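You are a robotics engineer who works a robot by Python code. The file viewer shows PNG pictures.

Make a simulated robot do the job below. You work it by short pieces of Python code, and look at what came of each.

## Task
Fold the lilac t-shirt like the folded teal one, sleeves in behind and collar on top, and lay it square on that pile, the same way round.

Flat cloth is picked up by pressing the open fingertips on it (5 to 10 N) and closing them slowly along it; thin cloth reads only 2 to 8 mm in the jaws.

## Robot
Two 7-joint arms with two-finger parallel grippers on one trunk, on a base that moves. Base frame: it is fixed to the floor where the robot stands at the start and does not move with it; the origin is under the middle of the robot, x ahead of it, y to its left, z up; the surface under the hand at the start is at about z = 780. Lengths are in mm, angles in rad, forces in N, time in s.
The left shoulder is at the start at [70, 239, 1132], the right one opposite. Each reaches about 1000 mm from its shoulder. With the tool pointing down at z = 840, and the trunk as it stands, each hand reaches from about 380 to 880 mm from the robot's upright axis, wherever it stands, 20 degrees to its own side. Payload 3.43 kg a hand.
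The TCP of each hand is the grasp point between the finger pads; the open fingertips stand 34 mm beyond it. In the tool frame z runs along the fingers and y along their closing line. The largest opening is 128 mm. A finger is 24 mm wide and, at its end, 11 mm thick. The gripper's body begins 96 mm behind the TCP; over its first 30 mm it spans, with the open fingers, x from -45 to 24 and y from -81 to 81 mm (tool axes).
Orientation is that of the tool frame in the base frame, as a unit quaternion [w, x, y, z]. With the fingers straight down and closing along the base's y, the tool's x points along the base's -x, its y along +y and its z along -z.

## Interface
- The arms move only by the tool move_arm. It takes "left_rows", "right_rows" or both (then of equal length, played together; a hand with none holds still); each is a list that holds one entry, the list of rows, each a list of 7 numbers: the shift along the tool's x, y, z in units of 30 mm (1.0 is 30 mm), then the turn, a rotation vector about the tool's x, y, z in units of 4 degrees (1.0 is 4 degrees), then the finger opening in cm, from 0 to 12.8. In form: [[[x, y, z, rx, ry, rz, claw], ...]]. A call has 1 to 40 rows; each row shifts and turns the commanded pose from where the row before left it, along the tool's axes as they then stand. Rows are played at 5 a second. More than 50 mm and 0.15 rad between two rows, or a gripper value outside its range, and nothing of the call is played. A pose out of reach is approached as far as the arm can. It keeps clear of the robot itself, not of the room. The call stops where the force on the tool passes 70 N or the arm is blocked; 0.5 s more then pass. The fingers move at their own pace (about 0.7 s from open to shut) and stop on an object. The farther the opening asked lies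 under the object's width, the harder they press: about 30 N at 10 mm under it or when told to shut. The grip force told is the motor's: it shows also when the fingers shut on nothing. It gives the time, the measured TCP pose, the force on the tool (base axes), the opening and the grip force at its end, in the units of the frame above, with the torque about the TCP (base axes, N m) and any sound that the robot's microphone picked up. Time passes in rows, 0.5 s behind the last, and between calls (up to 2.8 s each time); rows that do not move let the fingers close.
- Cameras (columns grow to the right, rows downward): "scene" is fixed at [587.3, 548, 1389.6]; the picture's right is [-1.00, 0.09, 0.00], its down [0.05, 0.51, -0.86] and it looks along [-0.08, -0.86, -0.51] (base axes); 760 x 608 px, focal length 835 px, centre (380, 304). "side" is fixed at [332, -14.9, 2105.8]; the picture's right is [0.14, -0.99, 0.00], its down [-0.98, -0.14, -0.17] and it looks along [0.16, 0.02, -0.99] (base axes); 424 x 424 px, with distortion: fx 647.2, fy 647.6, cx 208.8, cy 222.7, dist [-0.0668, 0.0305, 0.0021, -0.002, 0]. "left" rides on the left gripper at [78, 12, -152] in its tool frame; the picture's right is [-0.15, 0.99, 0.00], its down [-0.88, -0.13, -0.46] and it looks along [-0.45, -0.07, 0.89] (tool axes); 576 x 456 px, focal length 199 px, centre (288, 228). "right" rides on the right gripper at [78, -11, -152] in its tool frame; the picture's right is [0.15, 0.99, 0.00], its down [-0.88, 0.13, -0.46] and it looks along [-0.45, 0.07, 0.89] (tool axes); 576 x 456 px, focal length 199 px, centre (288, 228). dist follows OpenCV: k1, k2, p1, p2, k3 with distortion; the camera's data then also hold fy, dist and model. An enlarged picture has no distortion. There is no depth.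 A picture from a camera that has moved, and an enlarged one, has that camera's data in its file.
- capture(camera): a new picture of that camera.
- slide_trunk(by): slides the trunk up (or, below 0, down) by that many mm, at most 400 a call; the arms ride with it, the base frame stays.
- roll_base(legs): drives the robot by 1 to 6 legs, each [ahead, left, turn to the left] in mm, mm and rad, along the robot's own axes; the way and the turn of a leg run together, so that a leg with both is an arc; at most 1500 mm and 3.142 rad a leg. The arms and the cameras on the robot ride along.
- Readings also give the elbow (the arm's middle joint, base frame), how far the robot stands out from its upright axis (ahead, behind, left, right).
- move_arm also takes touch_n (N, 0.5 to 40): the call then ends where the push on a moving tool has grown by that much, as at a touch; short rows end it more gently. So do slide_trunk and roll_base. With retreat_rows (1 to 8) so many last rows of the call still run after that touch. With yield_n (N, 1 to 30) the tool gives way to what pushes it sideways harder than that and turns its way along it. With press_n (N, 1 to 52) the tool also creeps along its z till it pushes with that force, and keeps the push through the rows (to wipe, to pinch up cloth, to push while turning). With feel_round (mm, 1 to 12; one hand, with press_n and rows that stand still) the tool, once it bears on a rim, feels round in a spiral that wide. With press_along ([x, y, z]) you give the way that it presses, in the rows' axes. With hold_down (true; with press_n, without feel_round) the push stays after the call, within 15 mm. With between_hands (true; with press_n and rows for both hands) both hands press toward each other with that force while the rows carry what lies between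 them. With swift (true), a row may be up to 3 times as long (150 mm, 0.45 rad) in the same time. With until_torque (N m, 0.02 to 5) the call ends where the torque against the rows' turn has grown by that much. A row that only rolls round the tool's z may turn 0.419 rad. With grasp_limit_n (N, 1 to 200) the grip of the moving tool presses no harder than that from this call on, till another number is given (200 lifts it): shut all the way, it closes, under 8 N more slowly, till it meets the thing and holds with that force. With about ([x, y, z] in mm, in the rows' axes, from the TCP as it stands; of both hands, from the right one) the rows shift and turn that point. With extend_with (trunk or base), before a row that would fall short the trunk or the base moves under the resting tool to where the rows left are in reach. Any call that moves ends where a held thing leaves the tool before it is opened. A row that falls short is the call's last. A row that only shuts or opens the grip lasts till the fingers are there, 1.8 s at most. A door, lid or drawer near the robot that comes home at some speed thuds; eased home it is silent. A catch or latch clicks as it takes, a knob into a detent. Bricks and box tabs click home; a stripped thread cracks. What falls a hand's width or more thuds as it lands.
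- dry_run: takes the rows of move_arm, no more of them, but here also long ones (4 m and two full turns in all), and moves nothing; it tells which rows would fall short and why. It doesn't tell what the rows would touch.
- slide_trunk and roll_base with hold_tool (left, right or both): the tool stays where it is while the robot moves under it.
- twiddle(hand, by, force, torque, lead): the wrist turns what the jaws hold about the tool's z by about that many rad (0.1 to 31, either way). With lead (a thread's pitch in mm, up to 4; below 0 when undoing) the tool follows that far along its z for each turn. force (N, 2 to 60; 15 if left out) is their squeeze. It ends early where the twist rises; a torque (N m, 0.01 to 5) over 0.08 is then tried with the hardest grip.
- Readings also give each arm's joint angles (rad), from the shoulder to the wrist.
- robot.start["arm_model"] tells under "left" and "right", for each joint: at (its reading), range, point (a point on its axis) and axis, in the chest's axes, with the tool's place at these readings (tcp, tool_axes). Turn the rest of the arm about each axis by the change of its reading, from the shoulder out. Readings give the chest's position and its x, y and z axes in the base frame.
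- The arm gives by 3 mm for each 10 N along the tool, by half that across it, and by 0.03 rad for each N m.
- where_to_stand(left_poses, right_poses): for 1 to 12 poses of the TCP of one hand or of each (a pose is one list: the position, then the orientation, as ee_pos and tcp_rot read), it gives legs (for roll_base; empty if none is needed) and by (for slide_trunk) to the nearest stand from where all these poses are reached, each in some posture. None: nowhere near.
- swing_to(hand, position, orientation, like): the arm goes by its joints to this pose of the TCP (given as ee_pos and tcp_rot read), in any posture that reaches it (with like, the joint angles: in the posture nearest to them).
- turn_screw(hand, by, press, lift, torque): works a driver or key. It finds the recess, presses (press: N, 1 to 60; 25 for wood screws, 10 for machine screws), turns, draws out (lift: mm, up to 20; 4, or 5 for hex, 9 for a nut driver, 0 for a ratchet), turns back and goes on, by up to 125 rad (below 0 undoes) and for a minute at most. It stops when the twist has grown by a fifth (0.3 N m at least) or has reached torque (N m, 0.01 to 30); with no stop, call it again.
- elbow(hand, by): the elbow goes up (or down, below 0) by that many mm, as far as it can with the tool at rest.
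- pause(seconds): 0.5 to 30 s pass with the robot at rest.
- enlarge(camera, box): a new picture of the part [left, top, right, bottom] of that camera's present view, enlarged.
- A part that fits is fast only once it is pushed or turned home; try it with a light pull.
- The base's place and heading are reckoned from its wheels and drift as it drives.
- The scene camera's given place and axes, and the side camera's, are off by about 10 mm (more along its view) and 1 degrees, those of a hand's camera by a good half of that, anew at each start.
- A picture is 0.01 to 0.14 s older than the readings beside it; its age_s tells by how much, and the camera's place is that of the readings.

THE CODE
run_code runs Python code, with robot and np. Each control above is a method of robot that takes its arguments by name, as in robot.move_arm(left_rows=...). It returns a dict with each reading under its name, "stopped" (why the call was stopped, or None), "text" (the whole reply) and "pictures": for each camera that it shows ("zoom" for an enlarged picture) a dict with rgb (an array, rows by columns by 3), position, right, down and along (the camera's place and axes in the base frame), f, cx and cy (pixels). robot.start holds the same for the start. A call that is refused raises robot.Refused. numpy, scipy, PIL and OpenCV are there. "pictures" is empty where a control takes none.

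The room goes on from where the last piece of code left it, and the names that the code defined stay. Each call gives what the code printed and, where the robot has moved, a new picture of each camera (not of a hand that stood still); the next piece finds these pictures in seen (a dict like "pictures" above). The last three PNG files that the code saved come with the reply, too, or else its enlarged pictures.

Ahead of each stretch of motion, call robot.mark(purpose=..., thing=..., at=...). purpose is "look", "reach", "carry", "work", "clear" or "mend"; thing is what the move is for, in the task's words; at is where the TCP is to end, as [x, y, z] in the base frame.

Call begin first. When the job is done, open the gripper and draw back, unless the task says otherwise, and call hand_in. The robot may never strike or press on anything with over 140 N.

Request:
begin()

```text
The code runs in /workdir/runs/start0.
time: 0.0
left_ee_pos: [735.7, 74.1, 1154.4]
left_tcp_rot: [-0.001, 0.0, 1.0, 0.001]
left_force: [0.0, 0.0, 0.0]
left_torque: [0.0, 0.0, 0.0]
left_grip_width: 128.0
left_grasp_force: 0.1
left_joint angles: [2.087, 0.105, -1.965, 0.82, 2.162, -1.695, 0.649]
left_elbow: [449.0, 255.0, 1333.0]
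right_ee_pos: [512.5, -327.4, 1047.7]
right_tcp_rot: [-0.001, -0.001, 1.0, 0.0]
right_force: [0.0, 0.0, 0.0]
right_torque: [0.0, 0.0, 0.0]
right_grip_width: 128.0
right_grasp_force: 0.0
right_joint angles: [1.974, 1.023, -1.655, 2.011, -1.272, 1.716, -2.143]
right_elbow: [302.0, -588.0, 1228.0]
trunk travel left (down, up): [-612.0, 328.0]
robot x, y, heading: [2.1, -3.1, -0.001]
stands out: [790.0, 300.0, 340.0, 660.0]
chest position: [4.9, -1.6, 1131.9]
chest axes: [[1.0, 0.0, -0.0043], [0.0, 1.0, 0.0014], [0.0043, -0.0014, 1.0]]
at 0 s; pictures: scene, right, left, side
```

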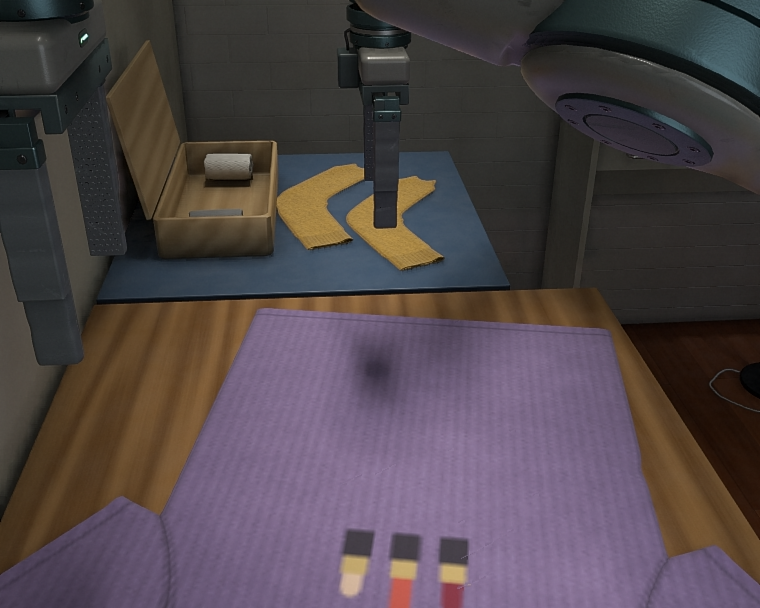

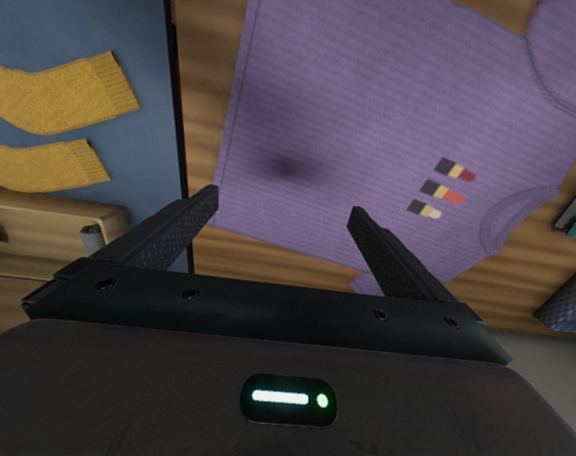

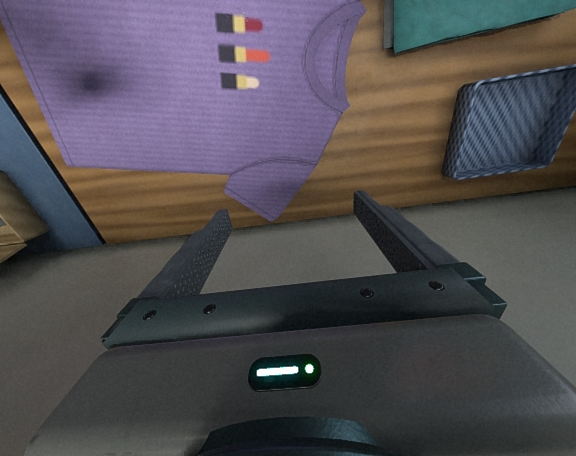

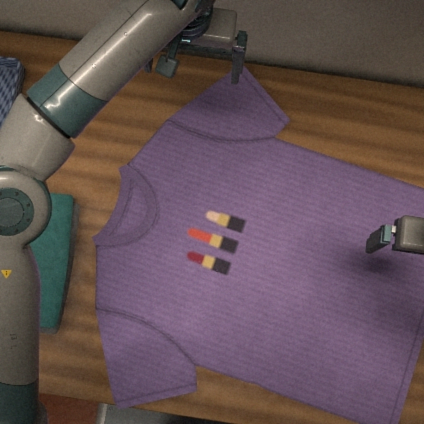

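```python
import numpy as np, cv2
from PIL import Image
print(robot.start.keys())
for k,v in robot.start['pictures'].items():
    print(k,{a:(b if a!='rgb' else b.shape) for a,b in v.items()})
print(robot.start['arm_model'])
print(robot.start['text'])
P0=robot.start['pictures']
for k in ['side','left','right']:
    im=Image.fromarray(P0[k]['rgb']); im=im.resize((im.width*2,im.height*2),Image.LANCZOS); im.save(f's_{k}.png')
```

```text
dict_keys(['stopped', 'text', 'time', 'left_ee_pos', 'left_tcp_rot', 'left_force', 'left_torque', 'left_grip_width', 'left_grasp_force', 'left_joint angles', 'left_elbow', 'right_ee_pos', 'right_tcp_rot', 'right_force', 'right_torque', 'right_grip_width', 'right_grasp_force', 'right_joint angles', 'right_elbow', 'trunk travel left (down, up)', 'robot x, y, heading', 'stands out', 'chest position', 'chest axes', 'pictures', 'arm_model'])
scene {'position': array([ 587.3,  548. , 1389.6]), 'right': array([-0.9956,  0.0938,  0.    ]), 'down': array([ 0.0477,  0.5063, -0.861 ]), 'along': array([-0.0808, -0.8572, -0.5086]), 'f': 834.8, 'cx': 380.0, 'cy': 304.0, 'age_s': 0.051, 'rgb': (608, 760, 3)}
right {'position': array([ 434.4, -339.7, 1200.3]), 'right': array([-1.488e-01,  9.889e-01, -3.000e-04]), 'down': array([0.8807, 0.1327, 0.4546]), 'along': array([ 0.4496,  0.0673, -0.8907]), 'f': 198.6, 'cx': 288.0, 'cy': 228.0, 'age_s': 0.042, 'rgb': (456, 576, 3)}
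left {'position': array([ 659.3,   84.7, 1306.7]), 'right': array([0.1464, 0.9892, 0.0013]), 'down': array([ 0.8809, -0.131 ,  0.4548]), 'along': array([ 0.45  , -0.0655, -0.8906]), 'f': 198.6, 'cx': 288.0, 'cy': 228.0, 'age_s': 0.04, 'rgb': (456, 576, 3)}
side {'position': array([ 332. ,  -14.9, 2105.8]), 'right': array([ 0.1433, -0.9897,  0.    ]), 'down': array([-0.9761, -0.1413, -0.165 ]), 'along': array([ 0.1633,  0.0236, -0.9863]), 'f': 647.2, 'cx': 208.8, 'cy': 222.7, 'fy': 647.6, 'dist': array([-0.0668,  0.0305,  0.0021, -0.002 ,  0.    ]), 'model': 'radial', 'age_s': 0.074, 'rgb': (424, 424, 3)}
{'left': {'at': [2.08759, 0.10542, -1.96576, 0.82048, 2.16246, -1.69402, 0.64839], 'range': [[-1.15192, 2.96706], [-0.40143, 2.56563], [-2.56563, 2.56563], [0.03491, 2.51327], [-2.86234, 2.86234], [-2.00713, 2.00713], [-3.00197, 3.00197]], 'point': [[65.1, 164.9, 0.4], [65.1, 241.0, 0.3], [175.9, 254.6, 63.9], [443.5, 256.4, 203.1], [543.1, 214.8, 235.2], [723.8, 77.6, 264.9], [724.3, 77.5, 209.9]], 'axis': [[0.0, -1.0, 0.0014], [-0.4979, 0.0012, 0.8672], [-0.8624, -0.1059, -0.495], [0.4245, 0.3816, -0.8211], [-0.7898, 0.5995, -0.1297], [-0.6042, -0.7968, -0.0034], [-0.0076, 0.0015, 1.0]], 'slides': [False, False, False, False, False, False, False], 'tcp': [725.6, 77.2, 28.9], 'tool_axes': [[-1.0, 0.0004, -0.0076], [0.0004, 1.0, -0.0015], [0.0076, -0.0015, -1.0]]}, 'right': {'at': [1.97397, 1.02206, -1.65492, 2.00992, -1.27235, 1.71636, -2.14309], 'range': [[-1.15192, 2.96706], [-0.40143, 2.56563], [-2.56563, 2.56563], [0.03491, 2.51327], [-2.86234, 2.86234], [-2.00713, 2.00713], [-3.00197, 3.00197]], 'point': [[65.1, -161.7, 0.9], [65.1, -237.9, 1.0], [126.6, -347.5, 27.7], [296.8, -586.3, 98.5], [379.6, -514.5, 124.0], [501.6, -323.8, 157.4], [502.0, -324.0, 102.4]], 'axis':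 [[0.0, -1.0, 0.0014], [0.3964, -0.0013, -0.9181], [0.4788, -0.8529, 0.2079], [-0.3292, 0.0451, 0.9432], [0.5331, 0.8334, 0.1462], [-0.8418, 0.5398, -0.0079], [0.0073, -0.0032, -1.0]], 'slides': [False, False, False, False, False, False, False], 'tcp': [503.4, -324.5, -78.6], 'tool_axes': [[-1.0, -0.0021, -0.0073], [-0.0021, 1.0, -0.0033], [0.0073, -0.0032, -1.0]]}}
time: 0.0
left_ee_pos: [735.7, 74.1, 1154.4]
left_tcp_rot: [-0.001, 0.0, 1.0, 0.001]
left_force: [0.0, 0.0, 0.0]
left_torque: [0.0, 0.0, 0.0]
left_grip_width: 128.0
left_grasp_force: 0.1
left_joint angles: [2.087, 0.105, -1.965, 0.82, 2.162, -1.695, 0.649]
left_elbow: [449.0, 255.0, 1333.0]
right_ee_pos: [512.5, -327.4, 1047.7]
right_tcp_rot: [-0.001, -0.001, 1.0, 0.0]
right_force: [0.0, 0.0, 0.0]
right_torque: [0.0, 0.0, 0.0]
right_grip_width: 128.0
right_grasp_force: 0.0
right_joint angles: [1.974, 1.023, -1.655, 2.011, -1.272, 1.716, -2.143]
right_elbow: [302.0, -588.0, 1228.0]
trunk travel left (down, up): [-612.0, 328.0]
robot x, y, heading: [2.1, -3.1, -0.001]
stands out: [790.0, 300.0, 340.0, 660.0]
chest position: [4.9, -1.6, 1131.9]
chest axes: [[1.0, 0.0, -0.0043], [0.0, 1.0, 0.0014], [0.0043, -0.0014, 1.0]]
at 0 s; pictures: s_side.png, s_left.png, s_right.png
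```

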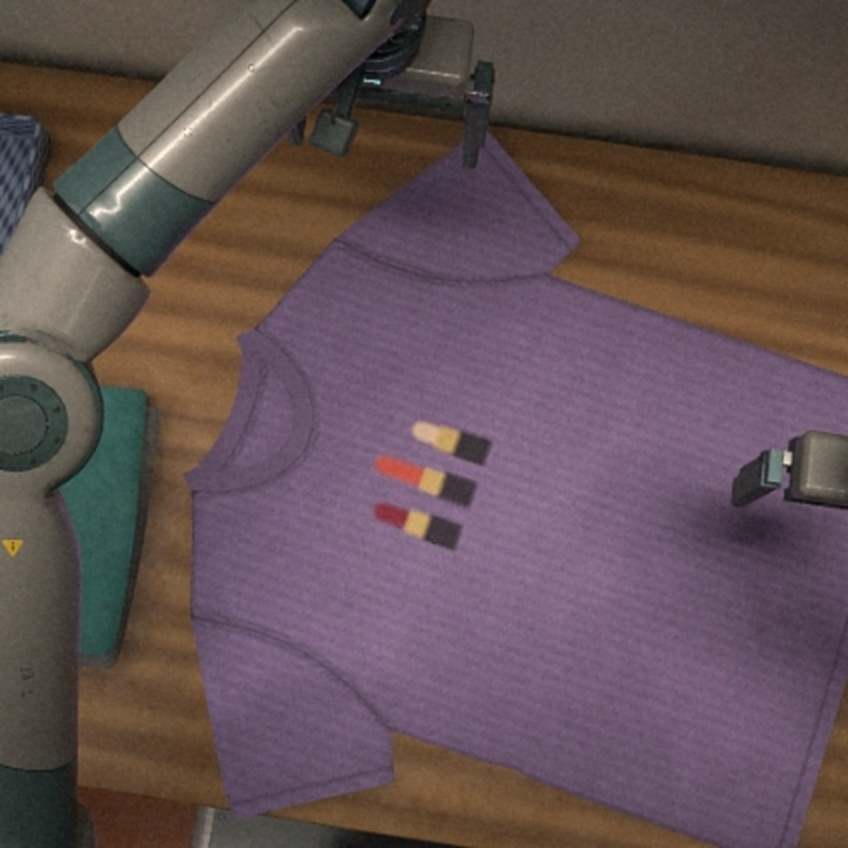

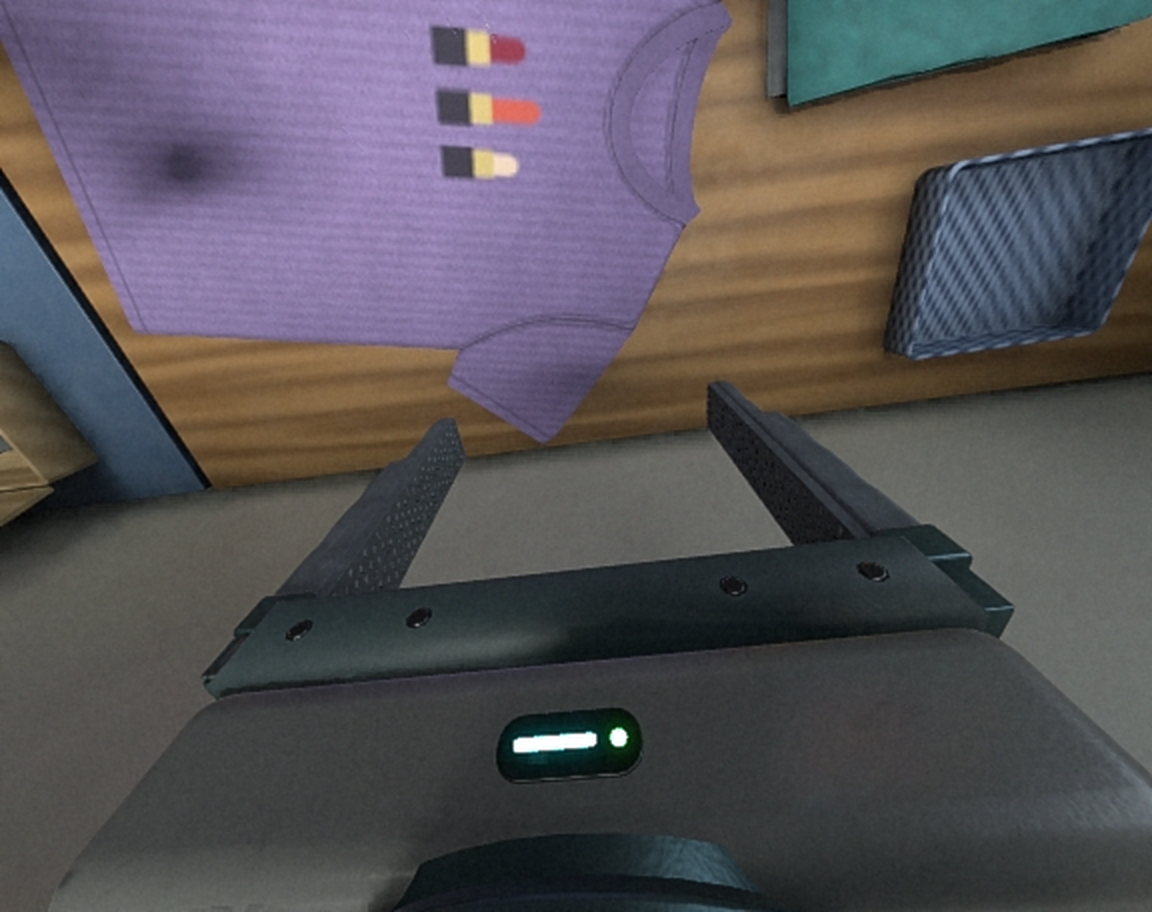

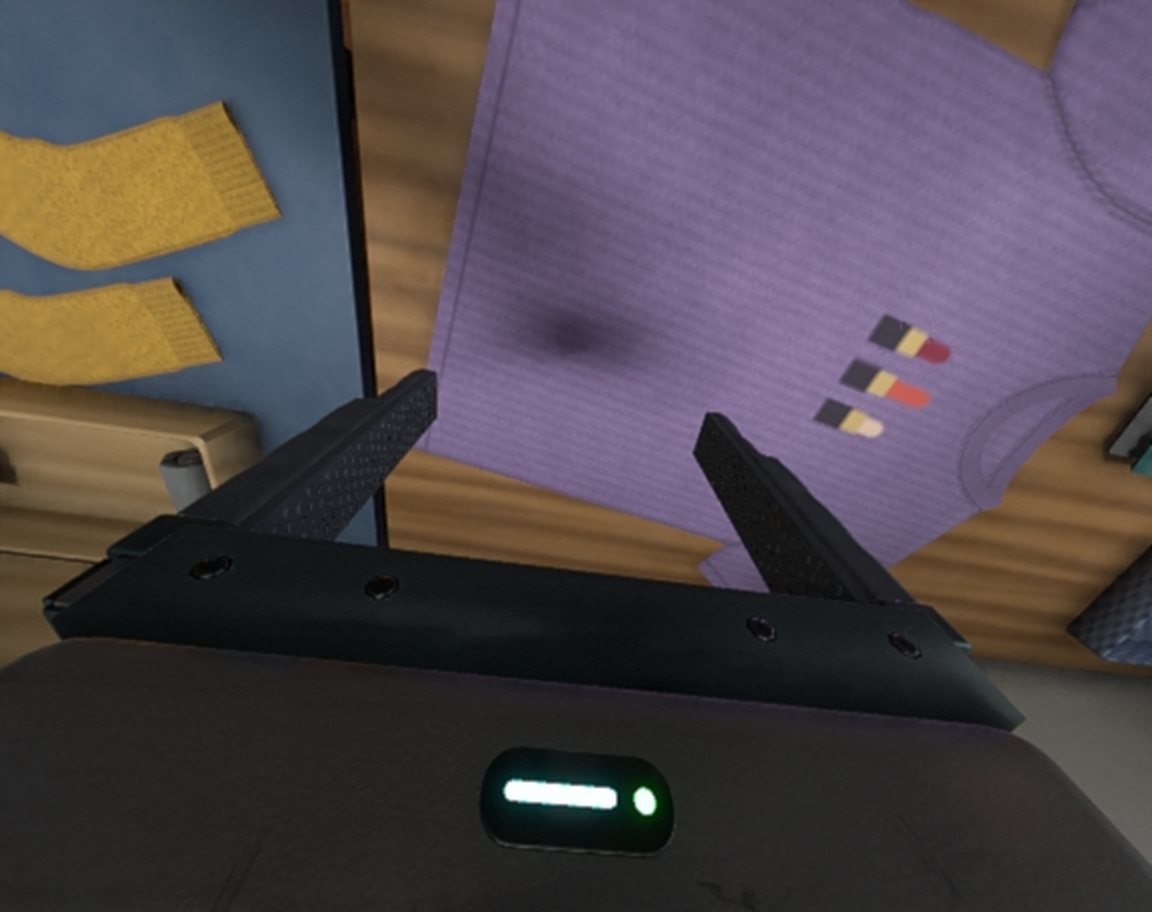

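```python
def proj(c,P):
    P=np.asarray(P,float); d=P-np.asarray(c['position'])
    x=d@np.asarray(c['right']); y=d@np.asarray(c['down']); z=d@np.asarray(c['along'])
    z=np.where(z>1,z,np.nan)
    x=x/z; y=y/z
    if c.get('dist') is not None:
        k1,k2,p1,p2,k3=c['dist']; r2=x*x+y*y; s=1+k1*r2+k2*r2*r2+k3*r2**3
        x,y=x*s+2*p1*x*y+p2*(r2+2*x*x), y*s+p1*(r2+2*y*y)+2*p2*x*y
    return np.stack([c['cx']+c['f']*x, c['cy']+c.get('fy',c['f'])*y],-1)
def ray(c,u,v):
    x=(u-c['cx'])/c['f']; y=(v-c['cy'])/c.get('fy',c['f'])
    if c.get('dist') is not None:
        p=cv2.undistortPoints(np.array([[[x,y]]],float),np.eye(3),np.asarray(c['dist'],float))[0,0]; x,y=p
    d=x*np.asarray(c['right'])+y*np.asarray(c['down'])+np.asarray(c['along'])
    return d/np.linalg.norm(d)
def bp(c,u,v,z=780):
    d=ray(c,u,v); o=np.asarray(c['position']); return o+d*(z-o[2])/d[2]
def ortho(c,z=780,xr=(150,950),yr=(-650,750),s=1.0,grid=True,fn=None):
    # up = +x, right = -y
    xs=np.arange(xr[1],xr[0],-1/s); ys=np.arange(yr[1],yr[0],-1/s)
    X,Y=np.meshgrid(xs,ys,indexing='ij')
    uv=proj(c,np.stack([X,Y,np.full_like(X,z)],-1)); uv=np.nan_to_num(uv,nan=-100).astype(np.float32)
    im=cv2.remap(np.ascontiguousarray(c['rgb']),uv[...,0],uv[...,1],cv2.INTER_CUBIC)
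    if grid:
        ov=im.copy()
        for x in range(int(np.ceil(xr[0]/50))*50,xr[1]+1,50):
            r=int((xr[1]-x)*s); 
            if x%100==0: cv2.line(ov,(0,r),(im.shape[1],r),(255,255,255),1)
        for y in range(int(np.ceil(yr[0]/50))*50,yr[1]+1,50):
            q=int((yr[1]-y)*s)
            if y%100==0: cv2.line(ov,(q,0),(q,im.shape[0]),(255,255,255),1)
        im=cv2.addWeighted(im,0.75,ov,0.25,0)
        for x in range(int(np.ceil(xr[0]/100))*100,xr[1]+1,100): cv2.putText(im,str(x),(2,int((xr[1]-x)*s)-2),0,0.45,(255,255,0),1)
        for y in range(int(np.ceil(yr[0]/100))*100,yr[1]+1,100): cv2.putText(im,str(y),(int((yr[1]-y)*s)+2,12),0,0.45,(255,255,0),1)
    if fn: Image.fromarray(im).save(fn)
    return im
ortho(P0['side'],fn='o_side.png'); ortho(P0['left'],fn='o_left.png')
a=ortho(P0['right']);b=ortho(P0['scene'])
Image.fromarray(np.vstack([a,b])).save('o_rs.png')
```

```text
at 0 s; pictures: o_side.png, o_left.png, o_rs.png
```

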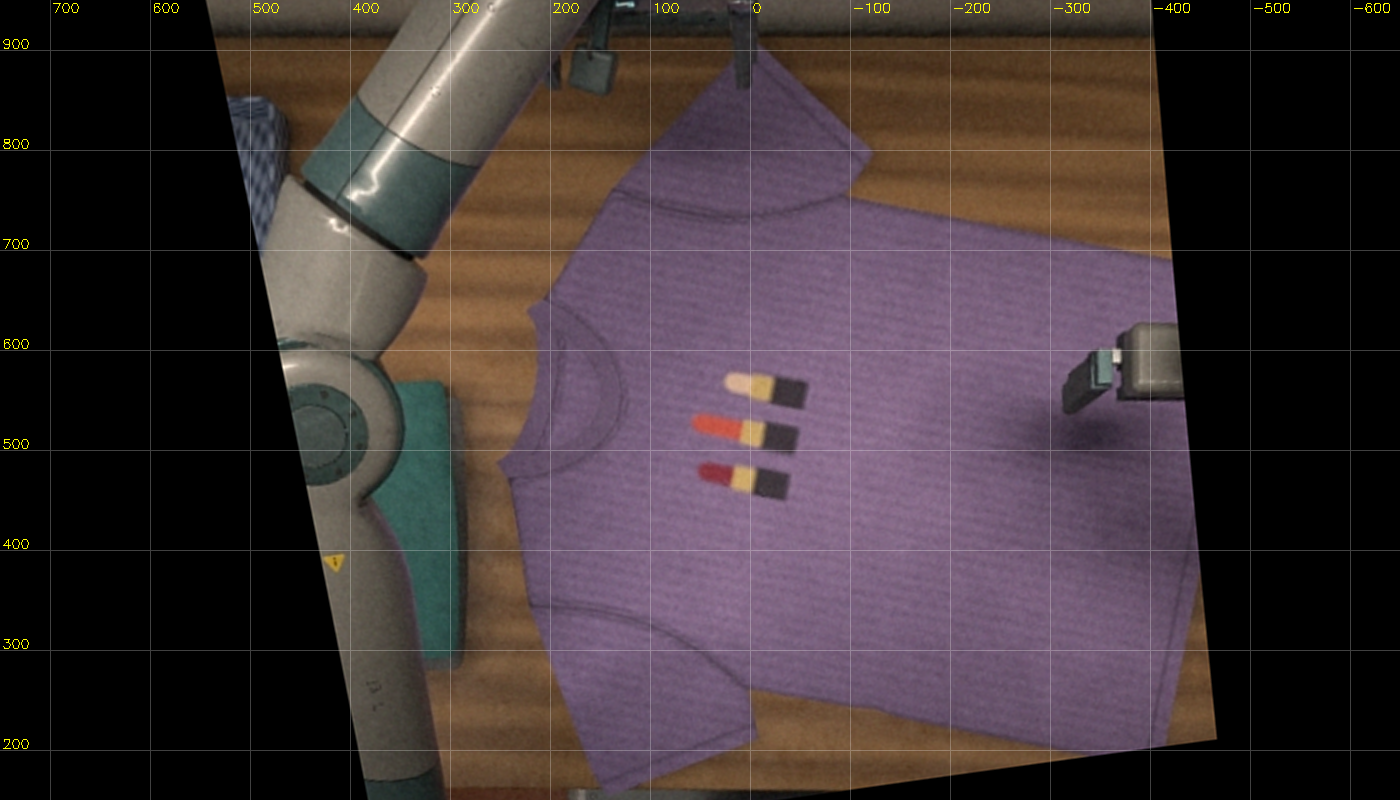

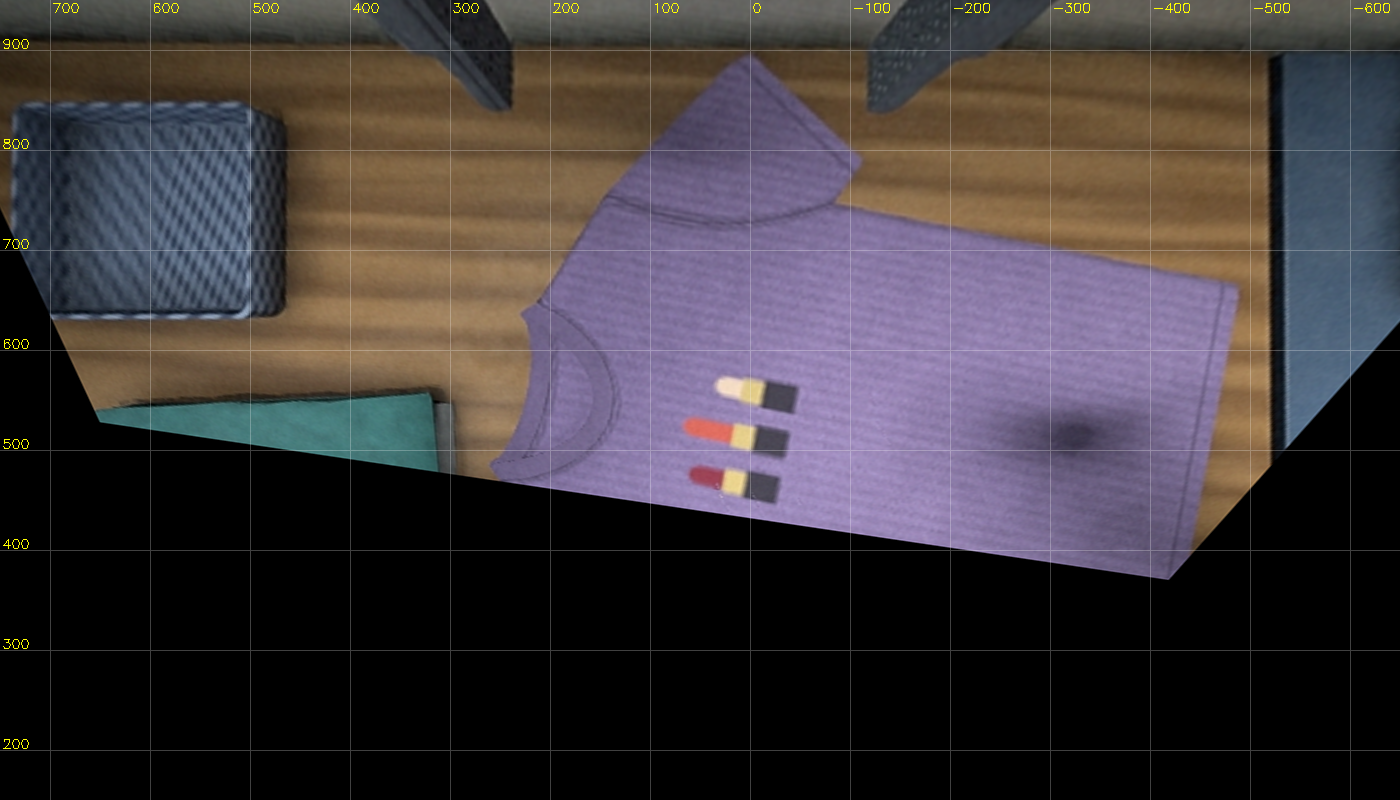

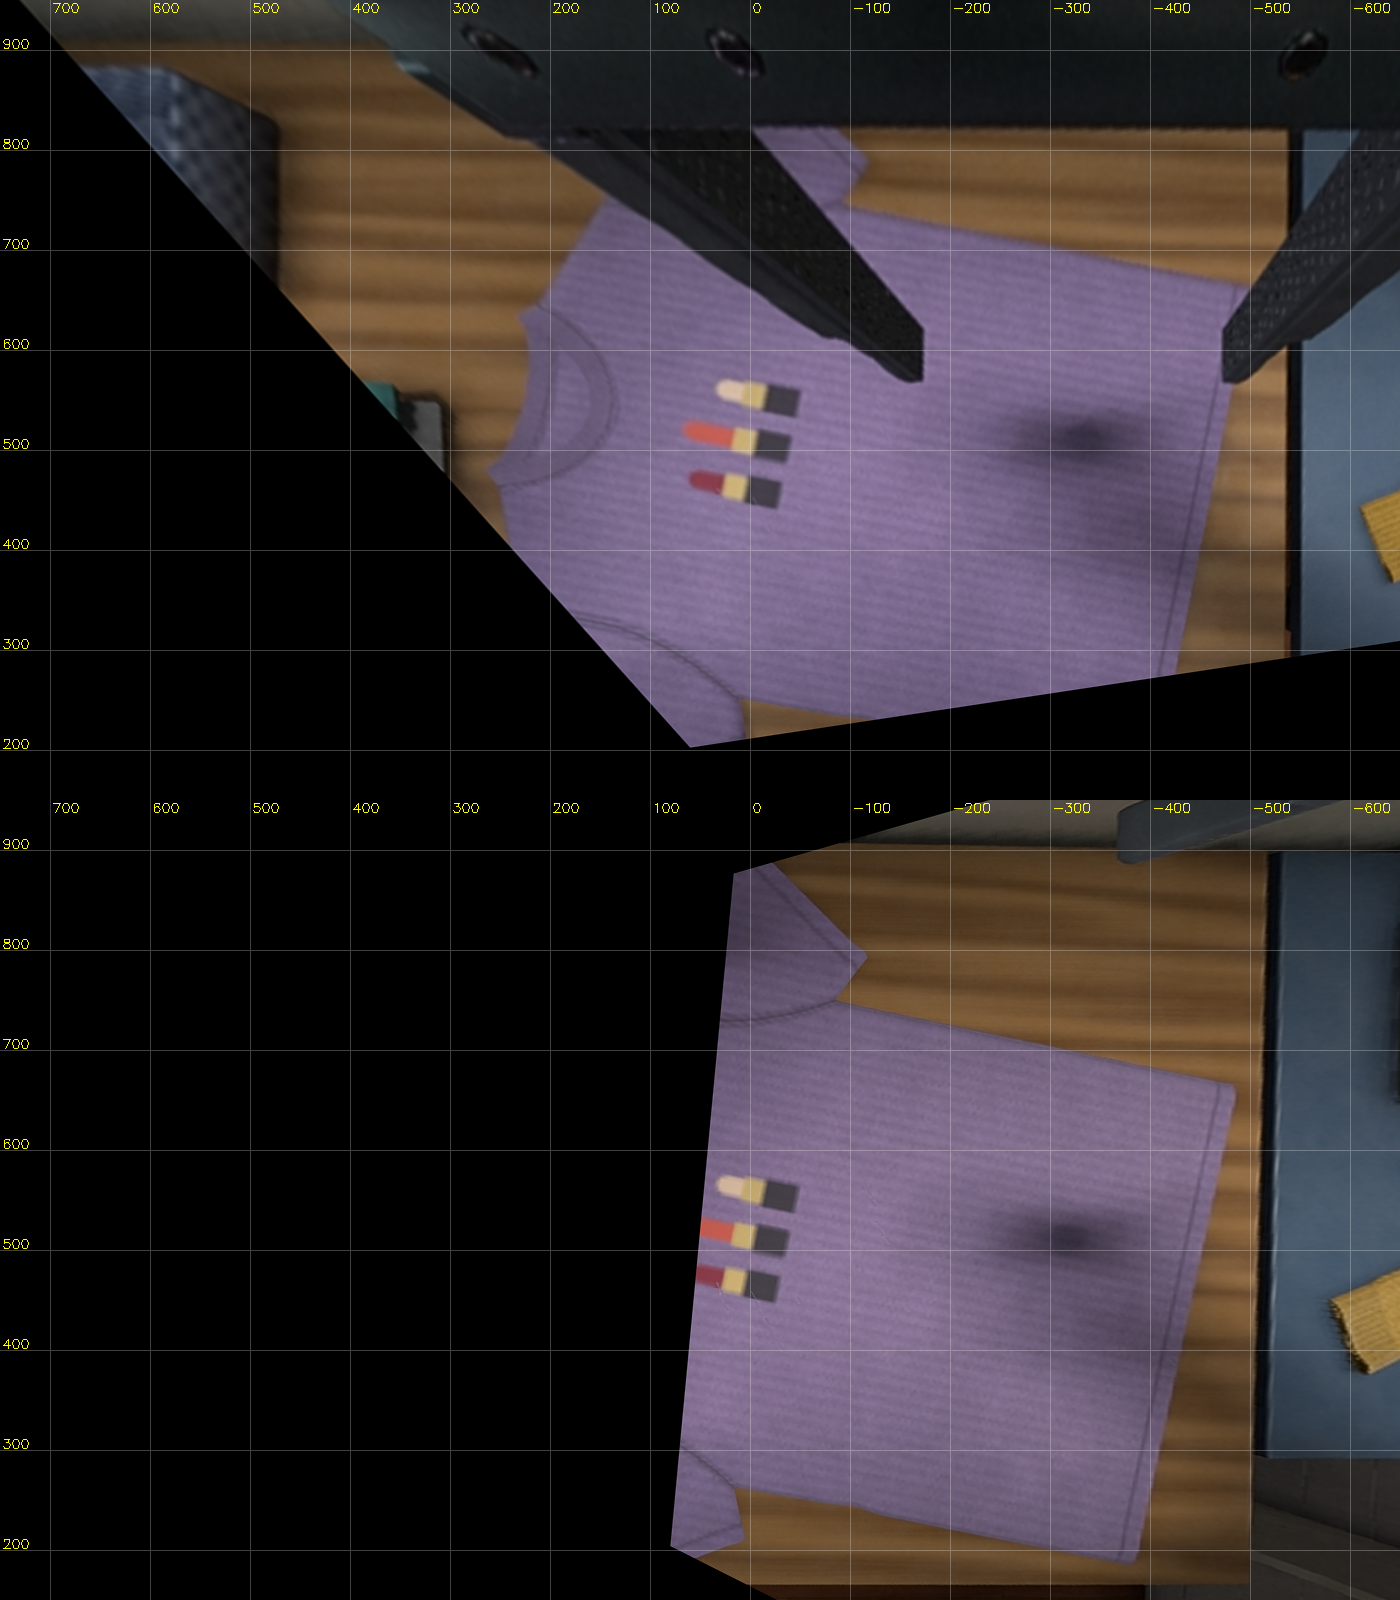

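```python
r=robot.enlarge(camera='side',box=[0,170,170,340]); z1=r['pictures']['zoom']
r=robot.enlarge(camera='left',box=[370,0,576,100]); z2=r['pictures']['zoom']
r=robot.enlarge(camera='right',box=[476,160,576,260]); z3=r['pictures']['zoom']
print(z1['rgb'].shape,z2['rgb'].shape,{k:v for k,v in z2.items() if k!='rgb'})
```

```text
(424, 424, 3) (456, 576, 3) {'position': array([ 659.3,   84.7, 1306.7]), 'right': array([0.1464, 0.9892, 0.0013]), 'down': array([ 0.8809, -0.131 ,  0.4548]), 'along': array([ 0.45  , -0.0655, -0.8906]), 'f': 555.4, 'cx': -229.3, 'cy': 637.5, 'age_s': 0.04}
at 0 s; pictures: 002_zoom.png, 003_zoom.png, 004_zoom.png
```

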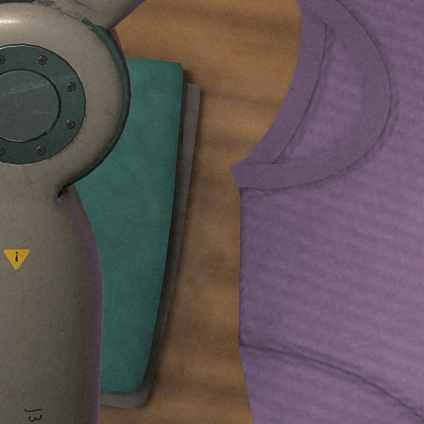

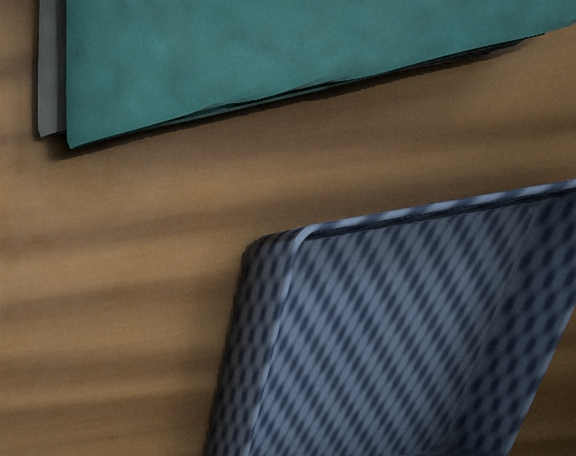

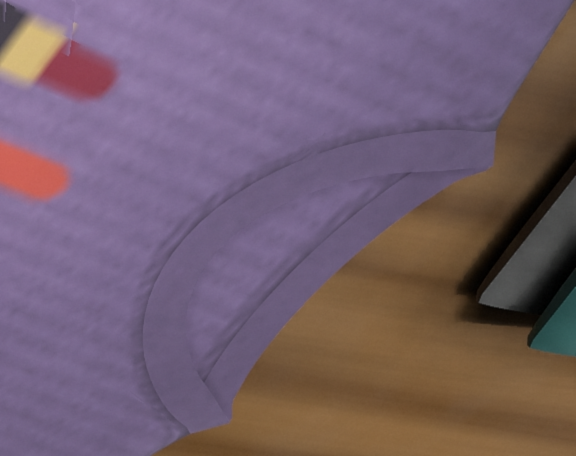

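```python
from scipy.spatial.transform import Rotation as Rot, Slerp
def q2R(q): return Rot.from_quat([q[1],q[2],q[3],q[0]])
def R2q(R): x,y,z,w=R.as_quat(); return [w,x,y,z]
RD=Rot.from_matrix(np.diag([-1.,1,-1]))
def Rz(d): return Rot.from_euler('z',d,degrees=True)
def Rax(a,d): a=np.asarray(a,float); return Rot.from_rotvec(a/np.linalg.norm(a)*np.radians(d))
S=dict(robot.start)
def upd(r):
    global S
    S.update({k:v for k,v in r.items() if k!='pictures'}); return r
def pose(h): return np.array(S[h+'_ee_pos'],float), q2R(S[h+'_tcp_rot'])
def rows_from(p,R,seq):
    out=[]
    for (p1,R1,g) in seq:
        d=R.inv().apply(np.asarray(p1,float)-p)/30; rv=(R.inv()*R1).as_rotvec()/np.radians(4)
        out.append([float(a) for a in (*d,*rv,g)]); p=np.asarray(p1,float); R=R1
    return out
def lin(p0,R0,g0,p1,R1,g1,n,ease=True):
    sl=Slerp([0,1],Rot.concatenate([R0,R1])); out=[]
    for i in range(1,n+1):
        t=i/n
        if ease: t=0.5*t+0.5*(0.5-0.5*np.cos(np.pi*t))
        out.append((np.asarray(p0)+(np.asarray(p1,float)-p0)*t, sl(t), g0+(g1-g0)*t))
    return out
def show(r):
    for k in ['stopped','time','left_ee_pos','left_force','left_grip_width','left_grasp_force','left_joint angles','left_elbow','right_ee_pos','right_force','right_grip_width','right_grasp_force','right_joint angles','right_elbow','robot x, y, heading','chest position']:
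        if k in r: print(k,r[k])
def dry(h,poses,g=5):
    p,R=pose(h); rows=rows_from(p,R,[(a,b,g) for a,b in poses])
    r=robot.dry_run(**{h+'_rows':[rows]}); return r['text']
uu=np.array([0.1964,0.9805,0]); vv=np.array([0.9805,-0.1964,0]); H0=np.array([426.,-436,0]); ZZ=np.array([0,0,1.])
def sh(u,v,z): return H0+u*uu+v*vv+z*ZZ
for h,u in (('left',632),('right',28)):
  for yaw in (90-11.3,-90-11.3):
    R=Rz(yaw)*RD
    print(h,yaw)
    print(dry(h,[(sh(u,135,950),Rz(yaw/2)*RD),(sh(u,135,814),R),(sh(u,-90,1060),R),(sh(u,135,820),Rax(uu,35)*R),(sh(u,0,900),R),(sh(u,-135,814),R),(sh(u,100,1050),R),(sh(u,-135,820),Rax(uu,-35)*R)]))
```

```text
left 78.7
left hand would fall short: row 8 (row 8: joint 4, 7 at its end (1 is at the shoulder); short by 89.0 mm and 0.157 rad; the last pose is in reach with the trunk moved by 150.0 mm; with extend_with the robot looks for a place from which the rows are in reach)
left -101.3
left hand would fall short: row 8 (row 8: joint 4 at its end (1 is at the shoulder); short by 89.0 mm and 0.157 rad; the last pose is in reach with the trunk moved by 150.0 mm; with extend_with the robot looks for a place from which the rows are in reach)
right 78.7
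right hand would fall short: row 1, 2, 3, 4, 5, 6, 7, 8 (row 1: joint 7 at its end (1 is at the shoulder); short by 23.0 mm and 0.105 rad; the last pose is in reach with the trunk moved by 200.0 mm; with extend_with the robot looks for a place from which the rows are in reach)
right -101.3
right hand would fall short: row 6, 7, 8 (row 6: joint 4 at its end (1 is at the shoulder); short by 47.0 mm and 0.0 rad; the last pose is in reach with the trunk moved by 200.0 mm; with extend_with the robot looks for a place from which the rows are in reach)
at 0 s; pictures: scene, side
```

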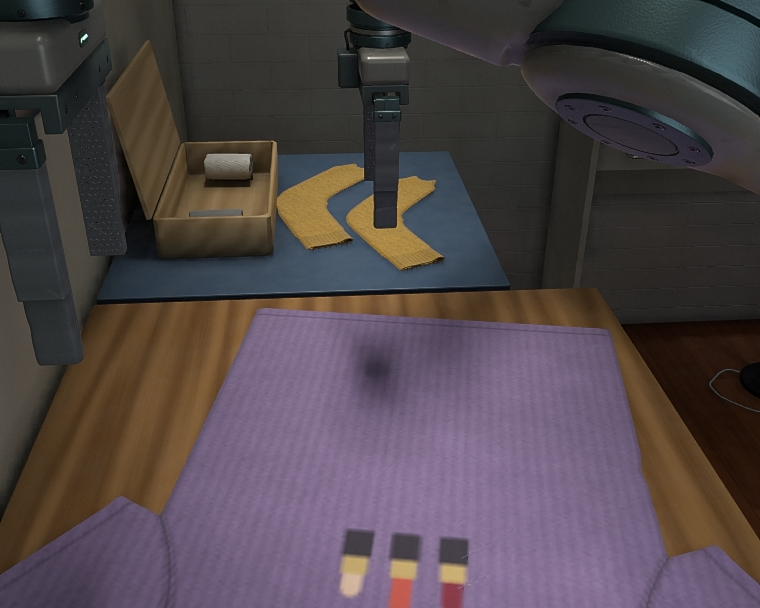

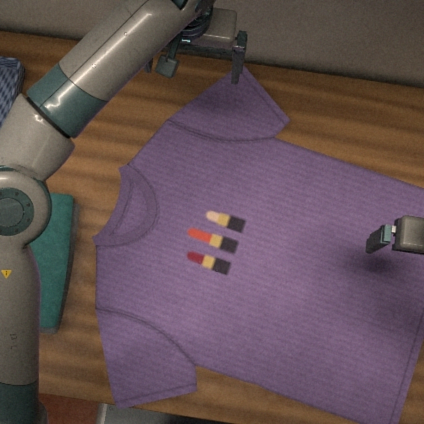

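```python
AM=robot.start['arm_model']
CAM={'left':(np.array([78,12,-152.]),np.array([[-0.15,0.99,0],[-0.88,-0.13,-0.46],[-0.45,-0.07,0.89]])),'right':(np.array([78,-11,-152.]),np.array([[0.15,0.99,0],[-0.88,0.13,-0.46],[-0.45,0.07,0.89]]))}
def handcam(h,p,R):
    o,A=CAM[h]; return dict(position=p+R.apply(o),right=R.apply(A[0]),down=R.apply(A[1]),along=R.apply(A[2]),f=198.6,cx=288,cy=228)
pile=np.array([[280,295,815],[570,295,815],[570,680,815],[280,680,815]])
for p,yaw in [((540,300,1150),0),((560,300,1200),0),((540,330,1150),-10),((500,300,1150),-20),((560,350,1200),-15),((520,260,1150),0)]:
    print(p,yaw,proj(handcam('left',np.array(p,float),Rz(yaw)*RD),pile).round().tolist())
def fk(h,q,allp=False):
    m=AM[h]; R=np.eye(3); t=np.zeros(3); pts=[]; axs=[]
    for i in range(7):
        a=np.array(m['axis'][i]); a=a/np.linalg.norm(a); p=np.array(m['point'][i])
        pts.append(R@p+t); axs.append(R@a)
        Ri=Rot.from_rotvec(a*(q[i]-m['at'][i])).as_matrix()
        t=t+R@(p-Ri@p); R=R@Ri
    tcp=R@np.array(m['tcp'])+t; T=R@np.array(m['tool_axes']).T
    return (tcp,T,np.array(pts),np.array(axs)) if allp else (tcp,T)
def ik(h,p,R,q0,chest,it=80):
    q=np.array(q0,float); rg=np.array(AM[h]['range']); pt=np.asarray(p)-chest; Rm=R.as_matrix()
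    for k in range(it):
        tcp,T,pts,axs=fk(h,q,True)
        e=np.r_[(pt-tcp)/300,Rot.from_matrix(Rm@T.T).as_rotvec()]
        J=np.vstack([np.cross(axs,tcp-pts).T/300,axs.T])
        Ji=J.T@np.linalg.inv(J@J.T+1e-3*np.eye(6))
        m=0.35; g=np.clip(rg[:,0]+m-q,0,None)-np.clip(q-(rg[:,1]-m),0,None)
        dq=Ji@e+(np.eye(7)-Ji@J)@g*0.3*(k<it-10)
        dq*=min(1,0.25/max(1e-9,np.abs(dq).max())); q=np.clip(q+dq,rg[:,0],rg[:,1])
    tcp,T,pts,axs=fk(h,q,True)
    return q,np.linalg.norm(pt-tcp),np.min(np.r_[q-rg[:,0],rg[:,1]-q]),pts[3]+chest
for chest in ([5,0,1132],[5,0,1280],[-100,-50,1132],[-100,-50,1200]):
  print('chest',chest)
  for h,u in (('left',632),('right',28)):
    q=robot.start[h+'_joint angles']; R=Rz(-101.3)*RD
    for p,RR in [(sh(u,135,950),Rz(-50)*RD),(sh(u,135,814),R),(sh(u,-90,1060),R),(sh(u,135,820),Rax(uu,35)*R),(sh(u,0,900),R),(sh(u,-135,814),R),(sh(u,100,1050),R),(sh(u,-135,820),Rax(uu,-35)*R)]:
        q,e,m,el=ik(h,p,RR,q,np.array(chest,float)); print(' ',h,p.round(),round(e),round(m,2),q.round(2),el.round())
```

```text
(540, 300, 1150) 0 [[263.0, 13.0], [288.0, 176.0], [454.0, 151.0], [493.0, -35.0]]
(560, 300, 1200) 0 [[264.0, 12.0], [287.0, 164.0], [440.0, 140.0], [472.0, -32.0]]
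(540, 330, 1150) -10 [[224.0, 29.0], [278.0, 180.0], [445.0, 123.0], [450.0, -78.0]]
(500, 300, 1150) -20 [[231.0, 60.0], [300.0, 189.0], [464.0, 103.0], [440.0, -96.0]]
(560, 350, 1200) -15 [[209.0, 40.0], [270.0, 172.0], [421.0, 104.0], [400.0, -80.0]]
(520, 260, 1150) 0 [[287.0, 24.0], [305.0, 182.0], [470.0, 157.0], [515.0, -23.0]]
chest [5, 0, 1132]
  left [682. 157. 950.] 0 0.59 [ 1.89  0.44 -1.98  1.44  1.9  -1.36  0.03] [ 453.  398. 1247.]
  left [682. 157. 814.] 0 0.58 [ 1.67  0.44 -1.98  1.43  1.72 -1.22 -0.82] [ 470.  396. 1160.]
  left [ 462.  201. 1060.] 0 0.36 [ 2.18  0.77 -1.85  2.16  2.02 -1.48 -0.46] [ 345.  518. 1312.]
  left [682. 157. 820.] 0 0.13 [ 1.52 -0.01 -2.26  0.41  2.28 -1.88 -1.43] [ 497.  213. 1093.]
  left [550. 184. 900.] 0 0.35 [ 2.04  0.58 -2.22  1.97  1.82 -1.1  -0.57] [ 411.  455. 1283.]
  left [418. 210. 814.] 0 0.14 [ 1.85  0.74 -2.22  2.37  1.38 -1.11 -0.16] [ 397.  510. 1205.]
  left [ 648.  164. 1050.] 0 0.56 [ 2.09  0.48 -2.    1.52  2.04 -1.44 -0.86] [ 419.  411. 1316.]
  left [418. 210. 820.] 93 0.0 [ 1.6   0.89 -2.22  2.51  0.39 -1.44  0.26] [ 361.  557. 1121.]
  right [ 564. -435.  950.] 0 0.44 [ 1.84  1.13 -1.79  1.79 -1.45  1.57 -1.62] [ 276. -612. 1183.]
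  right [ 564. -435.  814.] 0 0.67 [ 1.64  1.11 -1.89  1.78 -1.59  1.31 -0.71] [ 287. -609. 1138.]
  right [ 343. -391. 1060.] 0 0.13 [ 2.43  1.39 -1.94  2.39 -1.11  1.79 -0.35] [ 149. -653. 1208.]
  right [ 564. -435.  820.] 0 0.35 [ 1.69  0.77 -2.21  1.17 -0.97  1.66 -1.14] [ 395. -519. 1154.]
  right [ 431. -409.  900.] 0 0.27 [ 2.13  1.31 -2.22  2.24 -1.52  1.41 -0.49] [ 196. -645. 1189.]
  right [ 299. -382.  814.] 34 0.0 [ 1.84  1.51 -2.22  2.51 -1.88  1.36 -0.26] [ 127. -664. 1129.]
  right [ 530. -428. 1050.] 0 0.35 [ 2.19  1.13 -1.98  1.84 -1.28  1.66 -0.7 ] [ 249. -612. 1246.]
  right [ 299. -382.  820.] 189 0.0 [ 1.54  1.82 -2.33  2.51 -2.86  1.32 -0.06] [ -14. -659. 1113.]
chest [5, 0, 1280]
  left [682. 157. 950.] 0 0.49 [ 1.7   0.41 -2.07  1.42  1.77 -1.15  0.06] [ 472.  387. 1317.]
  left [682. 157. 814.] 0 0.49 [ 1.46  0.36 -2.08  1.26  1.65 -1.03 -0.87] [ 478.  364. 1222.]
  left [ 462.  201. 1060.] 0 0.25 [ 2.    0.75 -2.07  2.26  1.7  -1.23 -0.35] [ 380.  511. 1405.]
  left [682. 157. 820.] 30 0.25 [ 1.29 -0.03 -2.1   0.28  2.09 -1.75 -1.47] [ 477.  198. 1149.]
  left [550. 184. 900.] 0 0.35 [ 1.72  0.56 -2.22  1.9   1.52 -1.   -0.46] [ 445.  448. 1319.]
  left [418. 210. 814.] 0 0.33 [ 1.47  0.7  -2.22  2.18  1.05 -1.06 -0.12] [ 411.  498. 1228.]
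  left [ 648.  164. 1050.] 0 0.55 [ 1.85  0.5  -2.01  1.6   1.82 -1.27 -0.76] [ 448.  421. 1377.]
  left [418. 210. 820.] 0 0.1 [ 1.19  0.83 -2.22  2.42  0.03 -1.34  0.25] [ 348.  541. 1148.]
  right [ 564. -435.  950.] 0 0.69 [ 1.6   1.11 -1.87  1.77 -1.61  1.3  -1.61] [ 288. -608. 1278.]
  right [ 564. -435.  814.] 0 0.65 [ 1.36  1.02 -1.92  1.62 -1.72  1.06 -0.72] [ 314. -587. 1219.]
  right [ 343. -391. 1060.] 0 0.01 [ 1.8   1.48 -1.76  2.51 -1.52  1.58 -0.35] [ 141. -662. 1292.]
  right [ 564. -435.  820.] 0 0.41 [ 1.31  0.69 -1.94  0.91 -1.16  1.6  -1.23] [ 405. -489. 1182.]
  right [ 431. -409.  900.] 0 0.35 [ 1.56  1.28 -2.02  2.16 -1.84  1.2  -0.44] [ 222. -639. 1267.]
  right [ 299. -382.  814.] 0 0.13 [ 1.31  1.32 -2.18  2.38 -2.31  1.07 -0.1 ] [ 191. -647. 1230.]
  right [ 530. -428. 1050.] 0 0.54 [ 1.83  1.19 -1.89  1.92 -1.51  1.46 -0.66] [ 256. -623. 1320.]
  right [ 299. -382.  820.] 129 0.0 [ 0.67  1.36 -1.94  2.51 -2.86  1.41  0.35] [ 136. -651. 1182.]
chest [-100, -50, 1132]
  left [682. 157. 950.] 0 0.55 [ 1.79  0.31 -1.97  0.89  1.94 -1.46 -0.36] [ 374.  294. 1211.]
  left [682. 157. 814.] 0 0.63 [ 1.59  0.31 -1.94  0.87  1.82 -1.31 -1.25] [ 383.  292. 1129.]
  left [ 462.  201. 1060.] 0 0.46 [ 2.11  0.77 -1.9   1.83  1.96 -1.54 -0.78] [ 252.  467. 1293.]
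  left [682. 157. 820.] 87 0.08 [ 1.52  0.05 -1.98  0.33  2.04 -1.93 -1.51] [ 393.  183. 1099.]
  left [550. 184. 900.] 0 0.58 [ 1.83  0.63 -1.98  1.59  1.78 -1.32 -0.87] [ 320.  419. 1214.]
  left [418. 210. 814.] 0 0.46 [ 1.78  0.82 -2.11  2.05  1.53 -1.17 -0.57] [ 274.  486. 1183.]
  left [ 648.  164. 1050.] 0 0.43 [ 1.94  0.38 -1.93  1.02  1.97 -1.58 -1.19] [ 350.  323. 1271.]
  left [418. 210. 820.] 0 0.1 [ 1.7   1.01 -2.18  2.41  0.57 -1.08 -0.03] [ 216.  540. 1147.]
  right [ 564. -435.  950.] 0 0.47 [ 1.78  0.86 -1.78  1.45 -1.43  1.54 -1.69] [ 264. -591. 1191.]
  right [ 564. -435.  814.] 0 0.7 [ 1.6   0.84 -1.86  1.44 -1.51  1.31 -0.79] [ 274. -587. 1135.]
  right [ 343. -391. 1060.] 0 0.34 [ 2.19  1.12 -1.84  2.16 -1.19  1.67 -0.35] [ 144. -660. 1251.]
  right [ 564. -435.  820.] 0 0.14 [ 1.53  0.38 -2.25  0.43 -0.84  1.87 -1.41] [ 371. -424. 1097.]
  right [ 431. -409.  900.] 0 0.35 [ 2.05  1.   -2.22  1.98 -1.42  1.26 -0.5 ] [ 199. -634. 1233.]
  right [ 299. -382.  814.] 0 0.14 [ 1.85  1.14 -2.22  2.38 -1.77  1.22 -0.14] [ 164. -667. 1171.]
  right [ 530. -428. 1050.] 0 0.45 [ 2.12  0.85 -2.03  1.53 -1.22  1.56 -0.78] [ 233. -590. 1280.]
  right [ 299. -382.  820.] 94 0.0 [ 1.56  1.24 -2.18  2.51 -2.75  1.48  0.28] [ 129. -685. 1114.]
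chest [-100, -50, 1200]
  left [682. 157. 950.] 0 0.58 [ 1.7   0.32 -1.99  0.9   1.91 -1.37 -0.35] [ 379.  296. 1244.]
  left [682. 157. 814.] 0 0.61 [ 1.49  0.27 -1.95  0.78  1.81 -1.23 -1.29] [ 384.  276. 1154.]
  left [ 462.  201. 1060.] 0 0.58 [ 2.03  0.78 -1.96  1.89  1.86 -1.43 -0.74] [ 262.  471. 1335.]
  left [682. 157. 820.] 91 0.21 [ 1.45  0.08 -2.03  0.39  2.06 -1.79 -1.49] [ 390.  195. 1136.]
  left [550. 184. 900.] 0 0.48 [ 1.77  0.6  -2.09  1.58  1.75 -1.18 -0.87] [ 330.  409. 1259.]
  left [418. 210. 814.] 0 0.35 [ 1.71  0.77 -2.22  1.99  1.43 -1.03 -0.54] [ 291.  469. 1226.]
  left [ 648.  164. 1050.] 0 0.56 [ 1.89  0.4  -2.01  1.09  1.98 -1.45 -1.16] [ 355.  330. 1315.]
  left [418. 210. 820.] 0 0.19 [ 1.55  0.97 -2.22  2.32  0.38 -1.04  0.05] [ 230.  529. 1175.]
  right [ 564. -435.  950.] 0 0.57 [ 1.68  0.86 -1.8   1.46 -1.48  1.43 -1.69] [ 267. -592. 1229.]
  right [ 564. -435.  814.] 0 0.7 [ 1.49  0.81 -1.87  1.38 -1.56  1.21 -0.8 ] [ 281. -578. 1167.]
  right [ 343. -391. 1060.] 0 0.28 [ 1.96  1.16 -1.75  2.23 -1.34  1.62 -0.31] [ 152. -668. 1272.]
  right [ 564. -435.  820.] 8 0.15 [ 1.37  0.34 -2.03  0.28 -1.03  1.85 -1.46] [ 369. -402. 1108.]
  right [ 431. -409.  900.] 0 0.43 [ 1.84  1.01 -2.13  1.96 -1.56  1.21 -0.47] [ 211. -636. 1253.]
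  right [ 299. -382.  814.] 0 0.2 [ 1.66  1.11 -2.22  2.31 -1.94  1.14 -0.1 ] [ 181. -659. 1203.]
  right [ 530. -428. 1050.] 0 0.54 [ 2.01  0.88 -2.03  1.58 -1.29  1.46 -0.75] [ 239. -599. 1315.]
  right [ 299. -382.  820.] 39 0.0 [ 1.18  1.2  -1.99  2.51 -2.86  1.46  0.28] [ 130. -676. 1119.]
at 0 s; pictures: none, as the robot has not moved
```

```python
p,R=pose('left'); tgt=np.array([495,305,1160.])
robot.mark(purpose='look',thing='folded teal t-shirt',at=tgt.tolist())
rows=rows_from(p,R,lin(p,R,12.8,tgt,RD,8.0,10))
r=upd(robot.move_arm(left_rows=[rows])); show(r)
c=robot.capture(camera='left')['pictures']['left']; PL=c
Image.fromarray(c['rgb']).resize((1152,912),Image.LANCZOS).save('l.png')
ortho(c,z=815,xr=(200,700),yr=(150,800),s=1.6,fn='o_pile.png')
```

```text
stopped None
time 3.5
left_ee_pos [493.7, 306.2, 1160.3]
left_force [0.0, -0.6, 0.5]
left_grip_width 80.0
left_grasp_force 0.0
left_joint angles [2.442, 0.899, -1.997, 1.908, 2.147, -1.674, 0.923]
left_elbow [267.0, 556.0, 1345.0]
right_ee_pos [512.6, -326.5, 1047.9]
right_force [-1.2, 0.9, 0.3]
right_grip_width 128.0
right_grasp_force 0.1
right_joint angles [1.972, 1.021, -1.655, 2.005, -1.272, 1.716, -2.147]
right_elbow [303.0, -588.0, 1228.0]
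robot x, y, heading [2.1, -3.1, -0.001]
chest position [3.8, -0.1, 1131.4]
at 4 s; pictures: scene, left, side, l.png, o_pile.png
```

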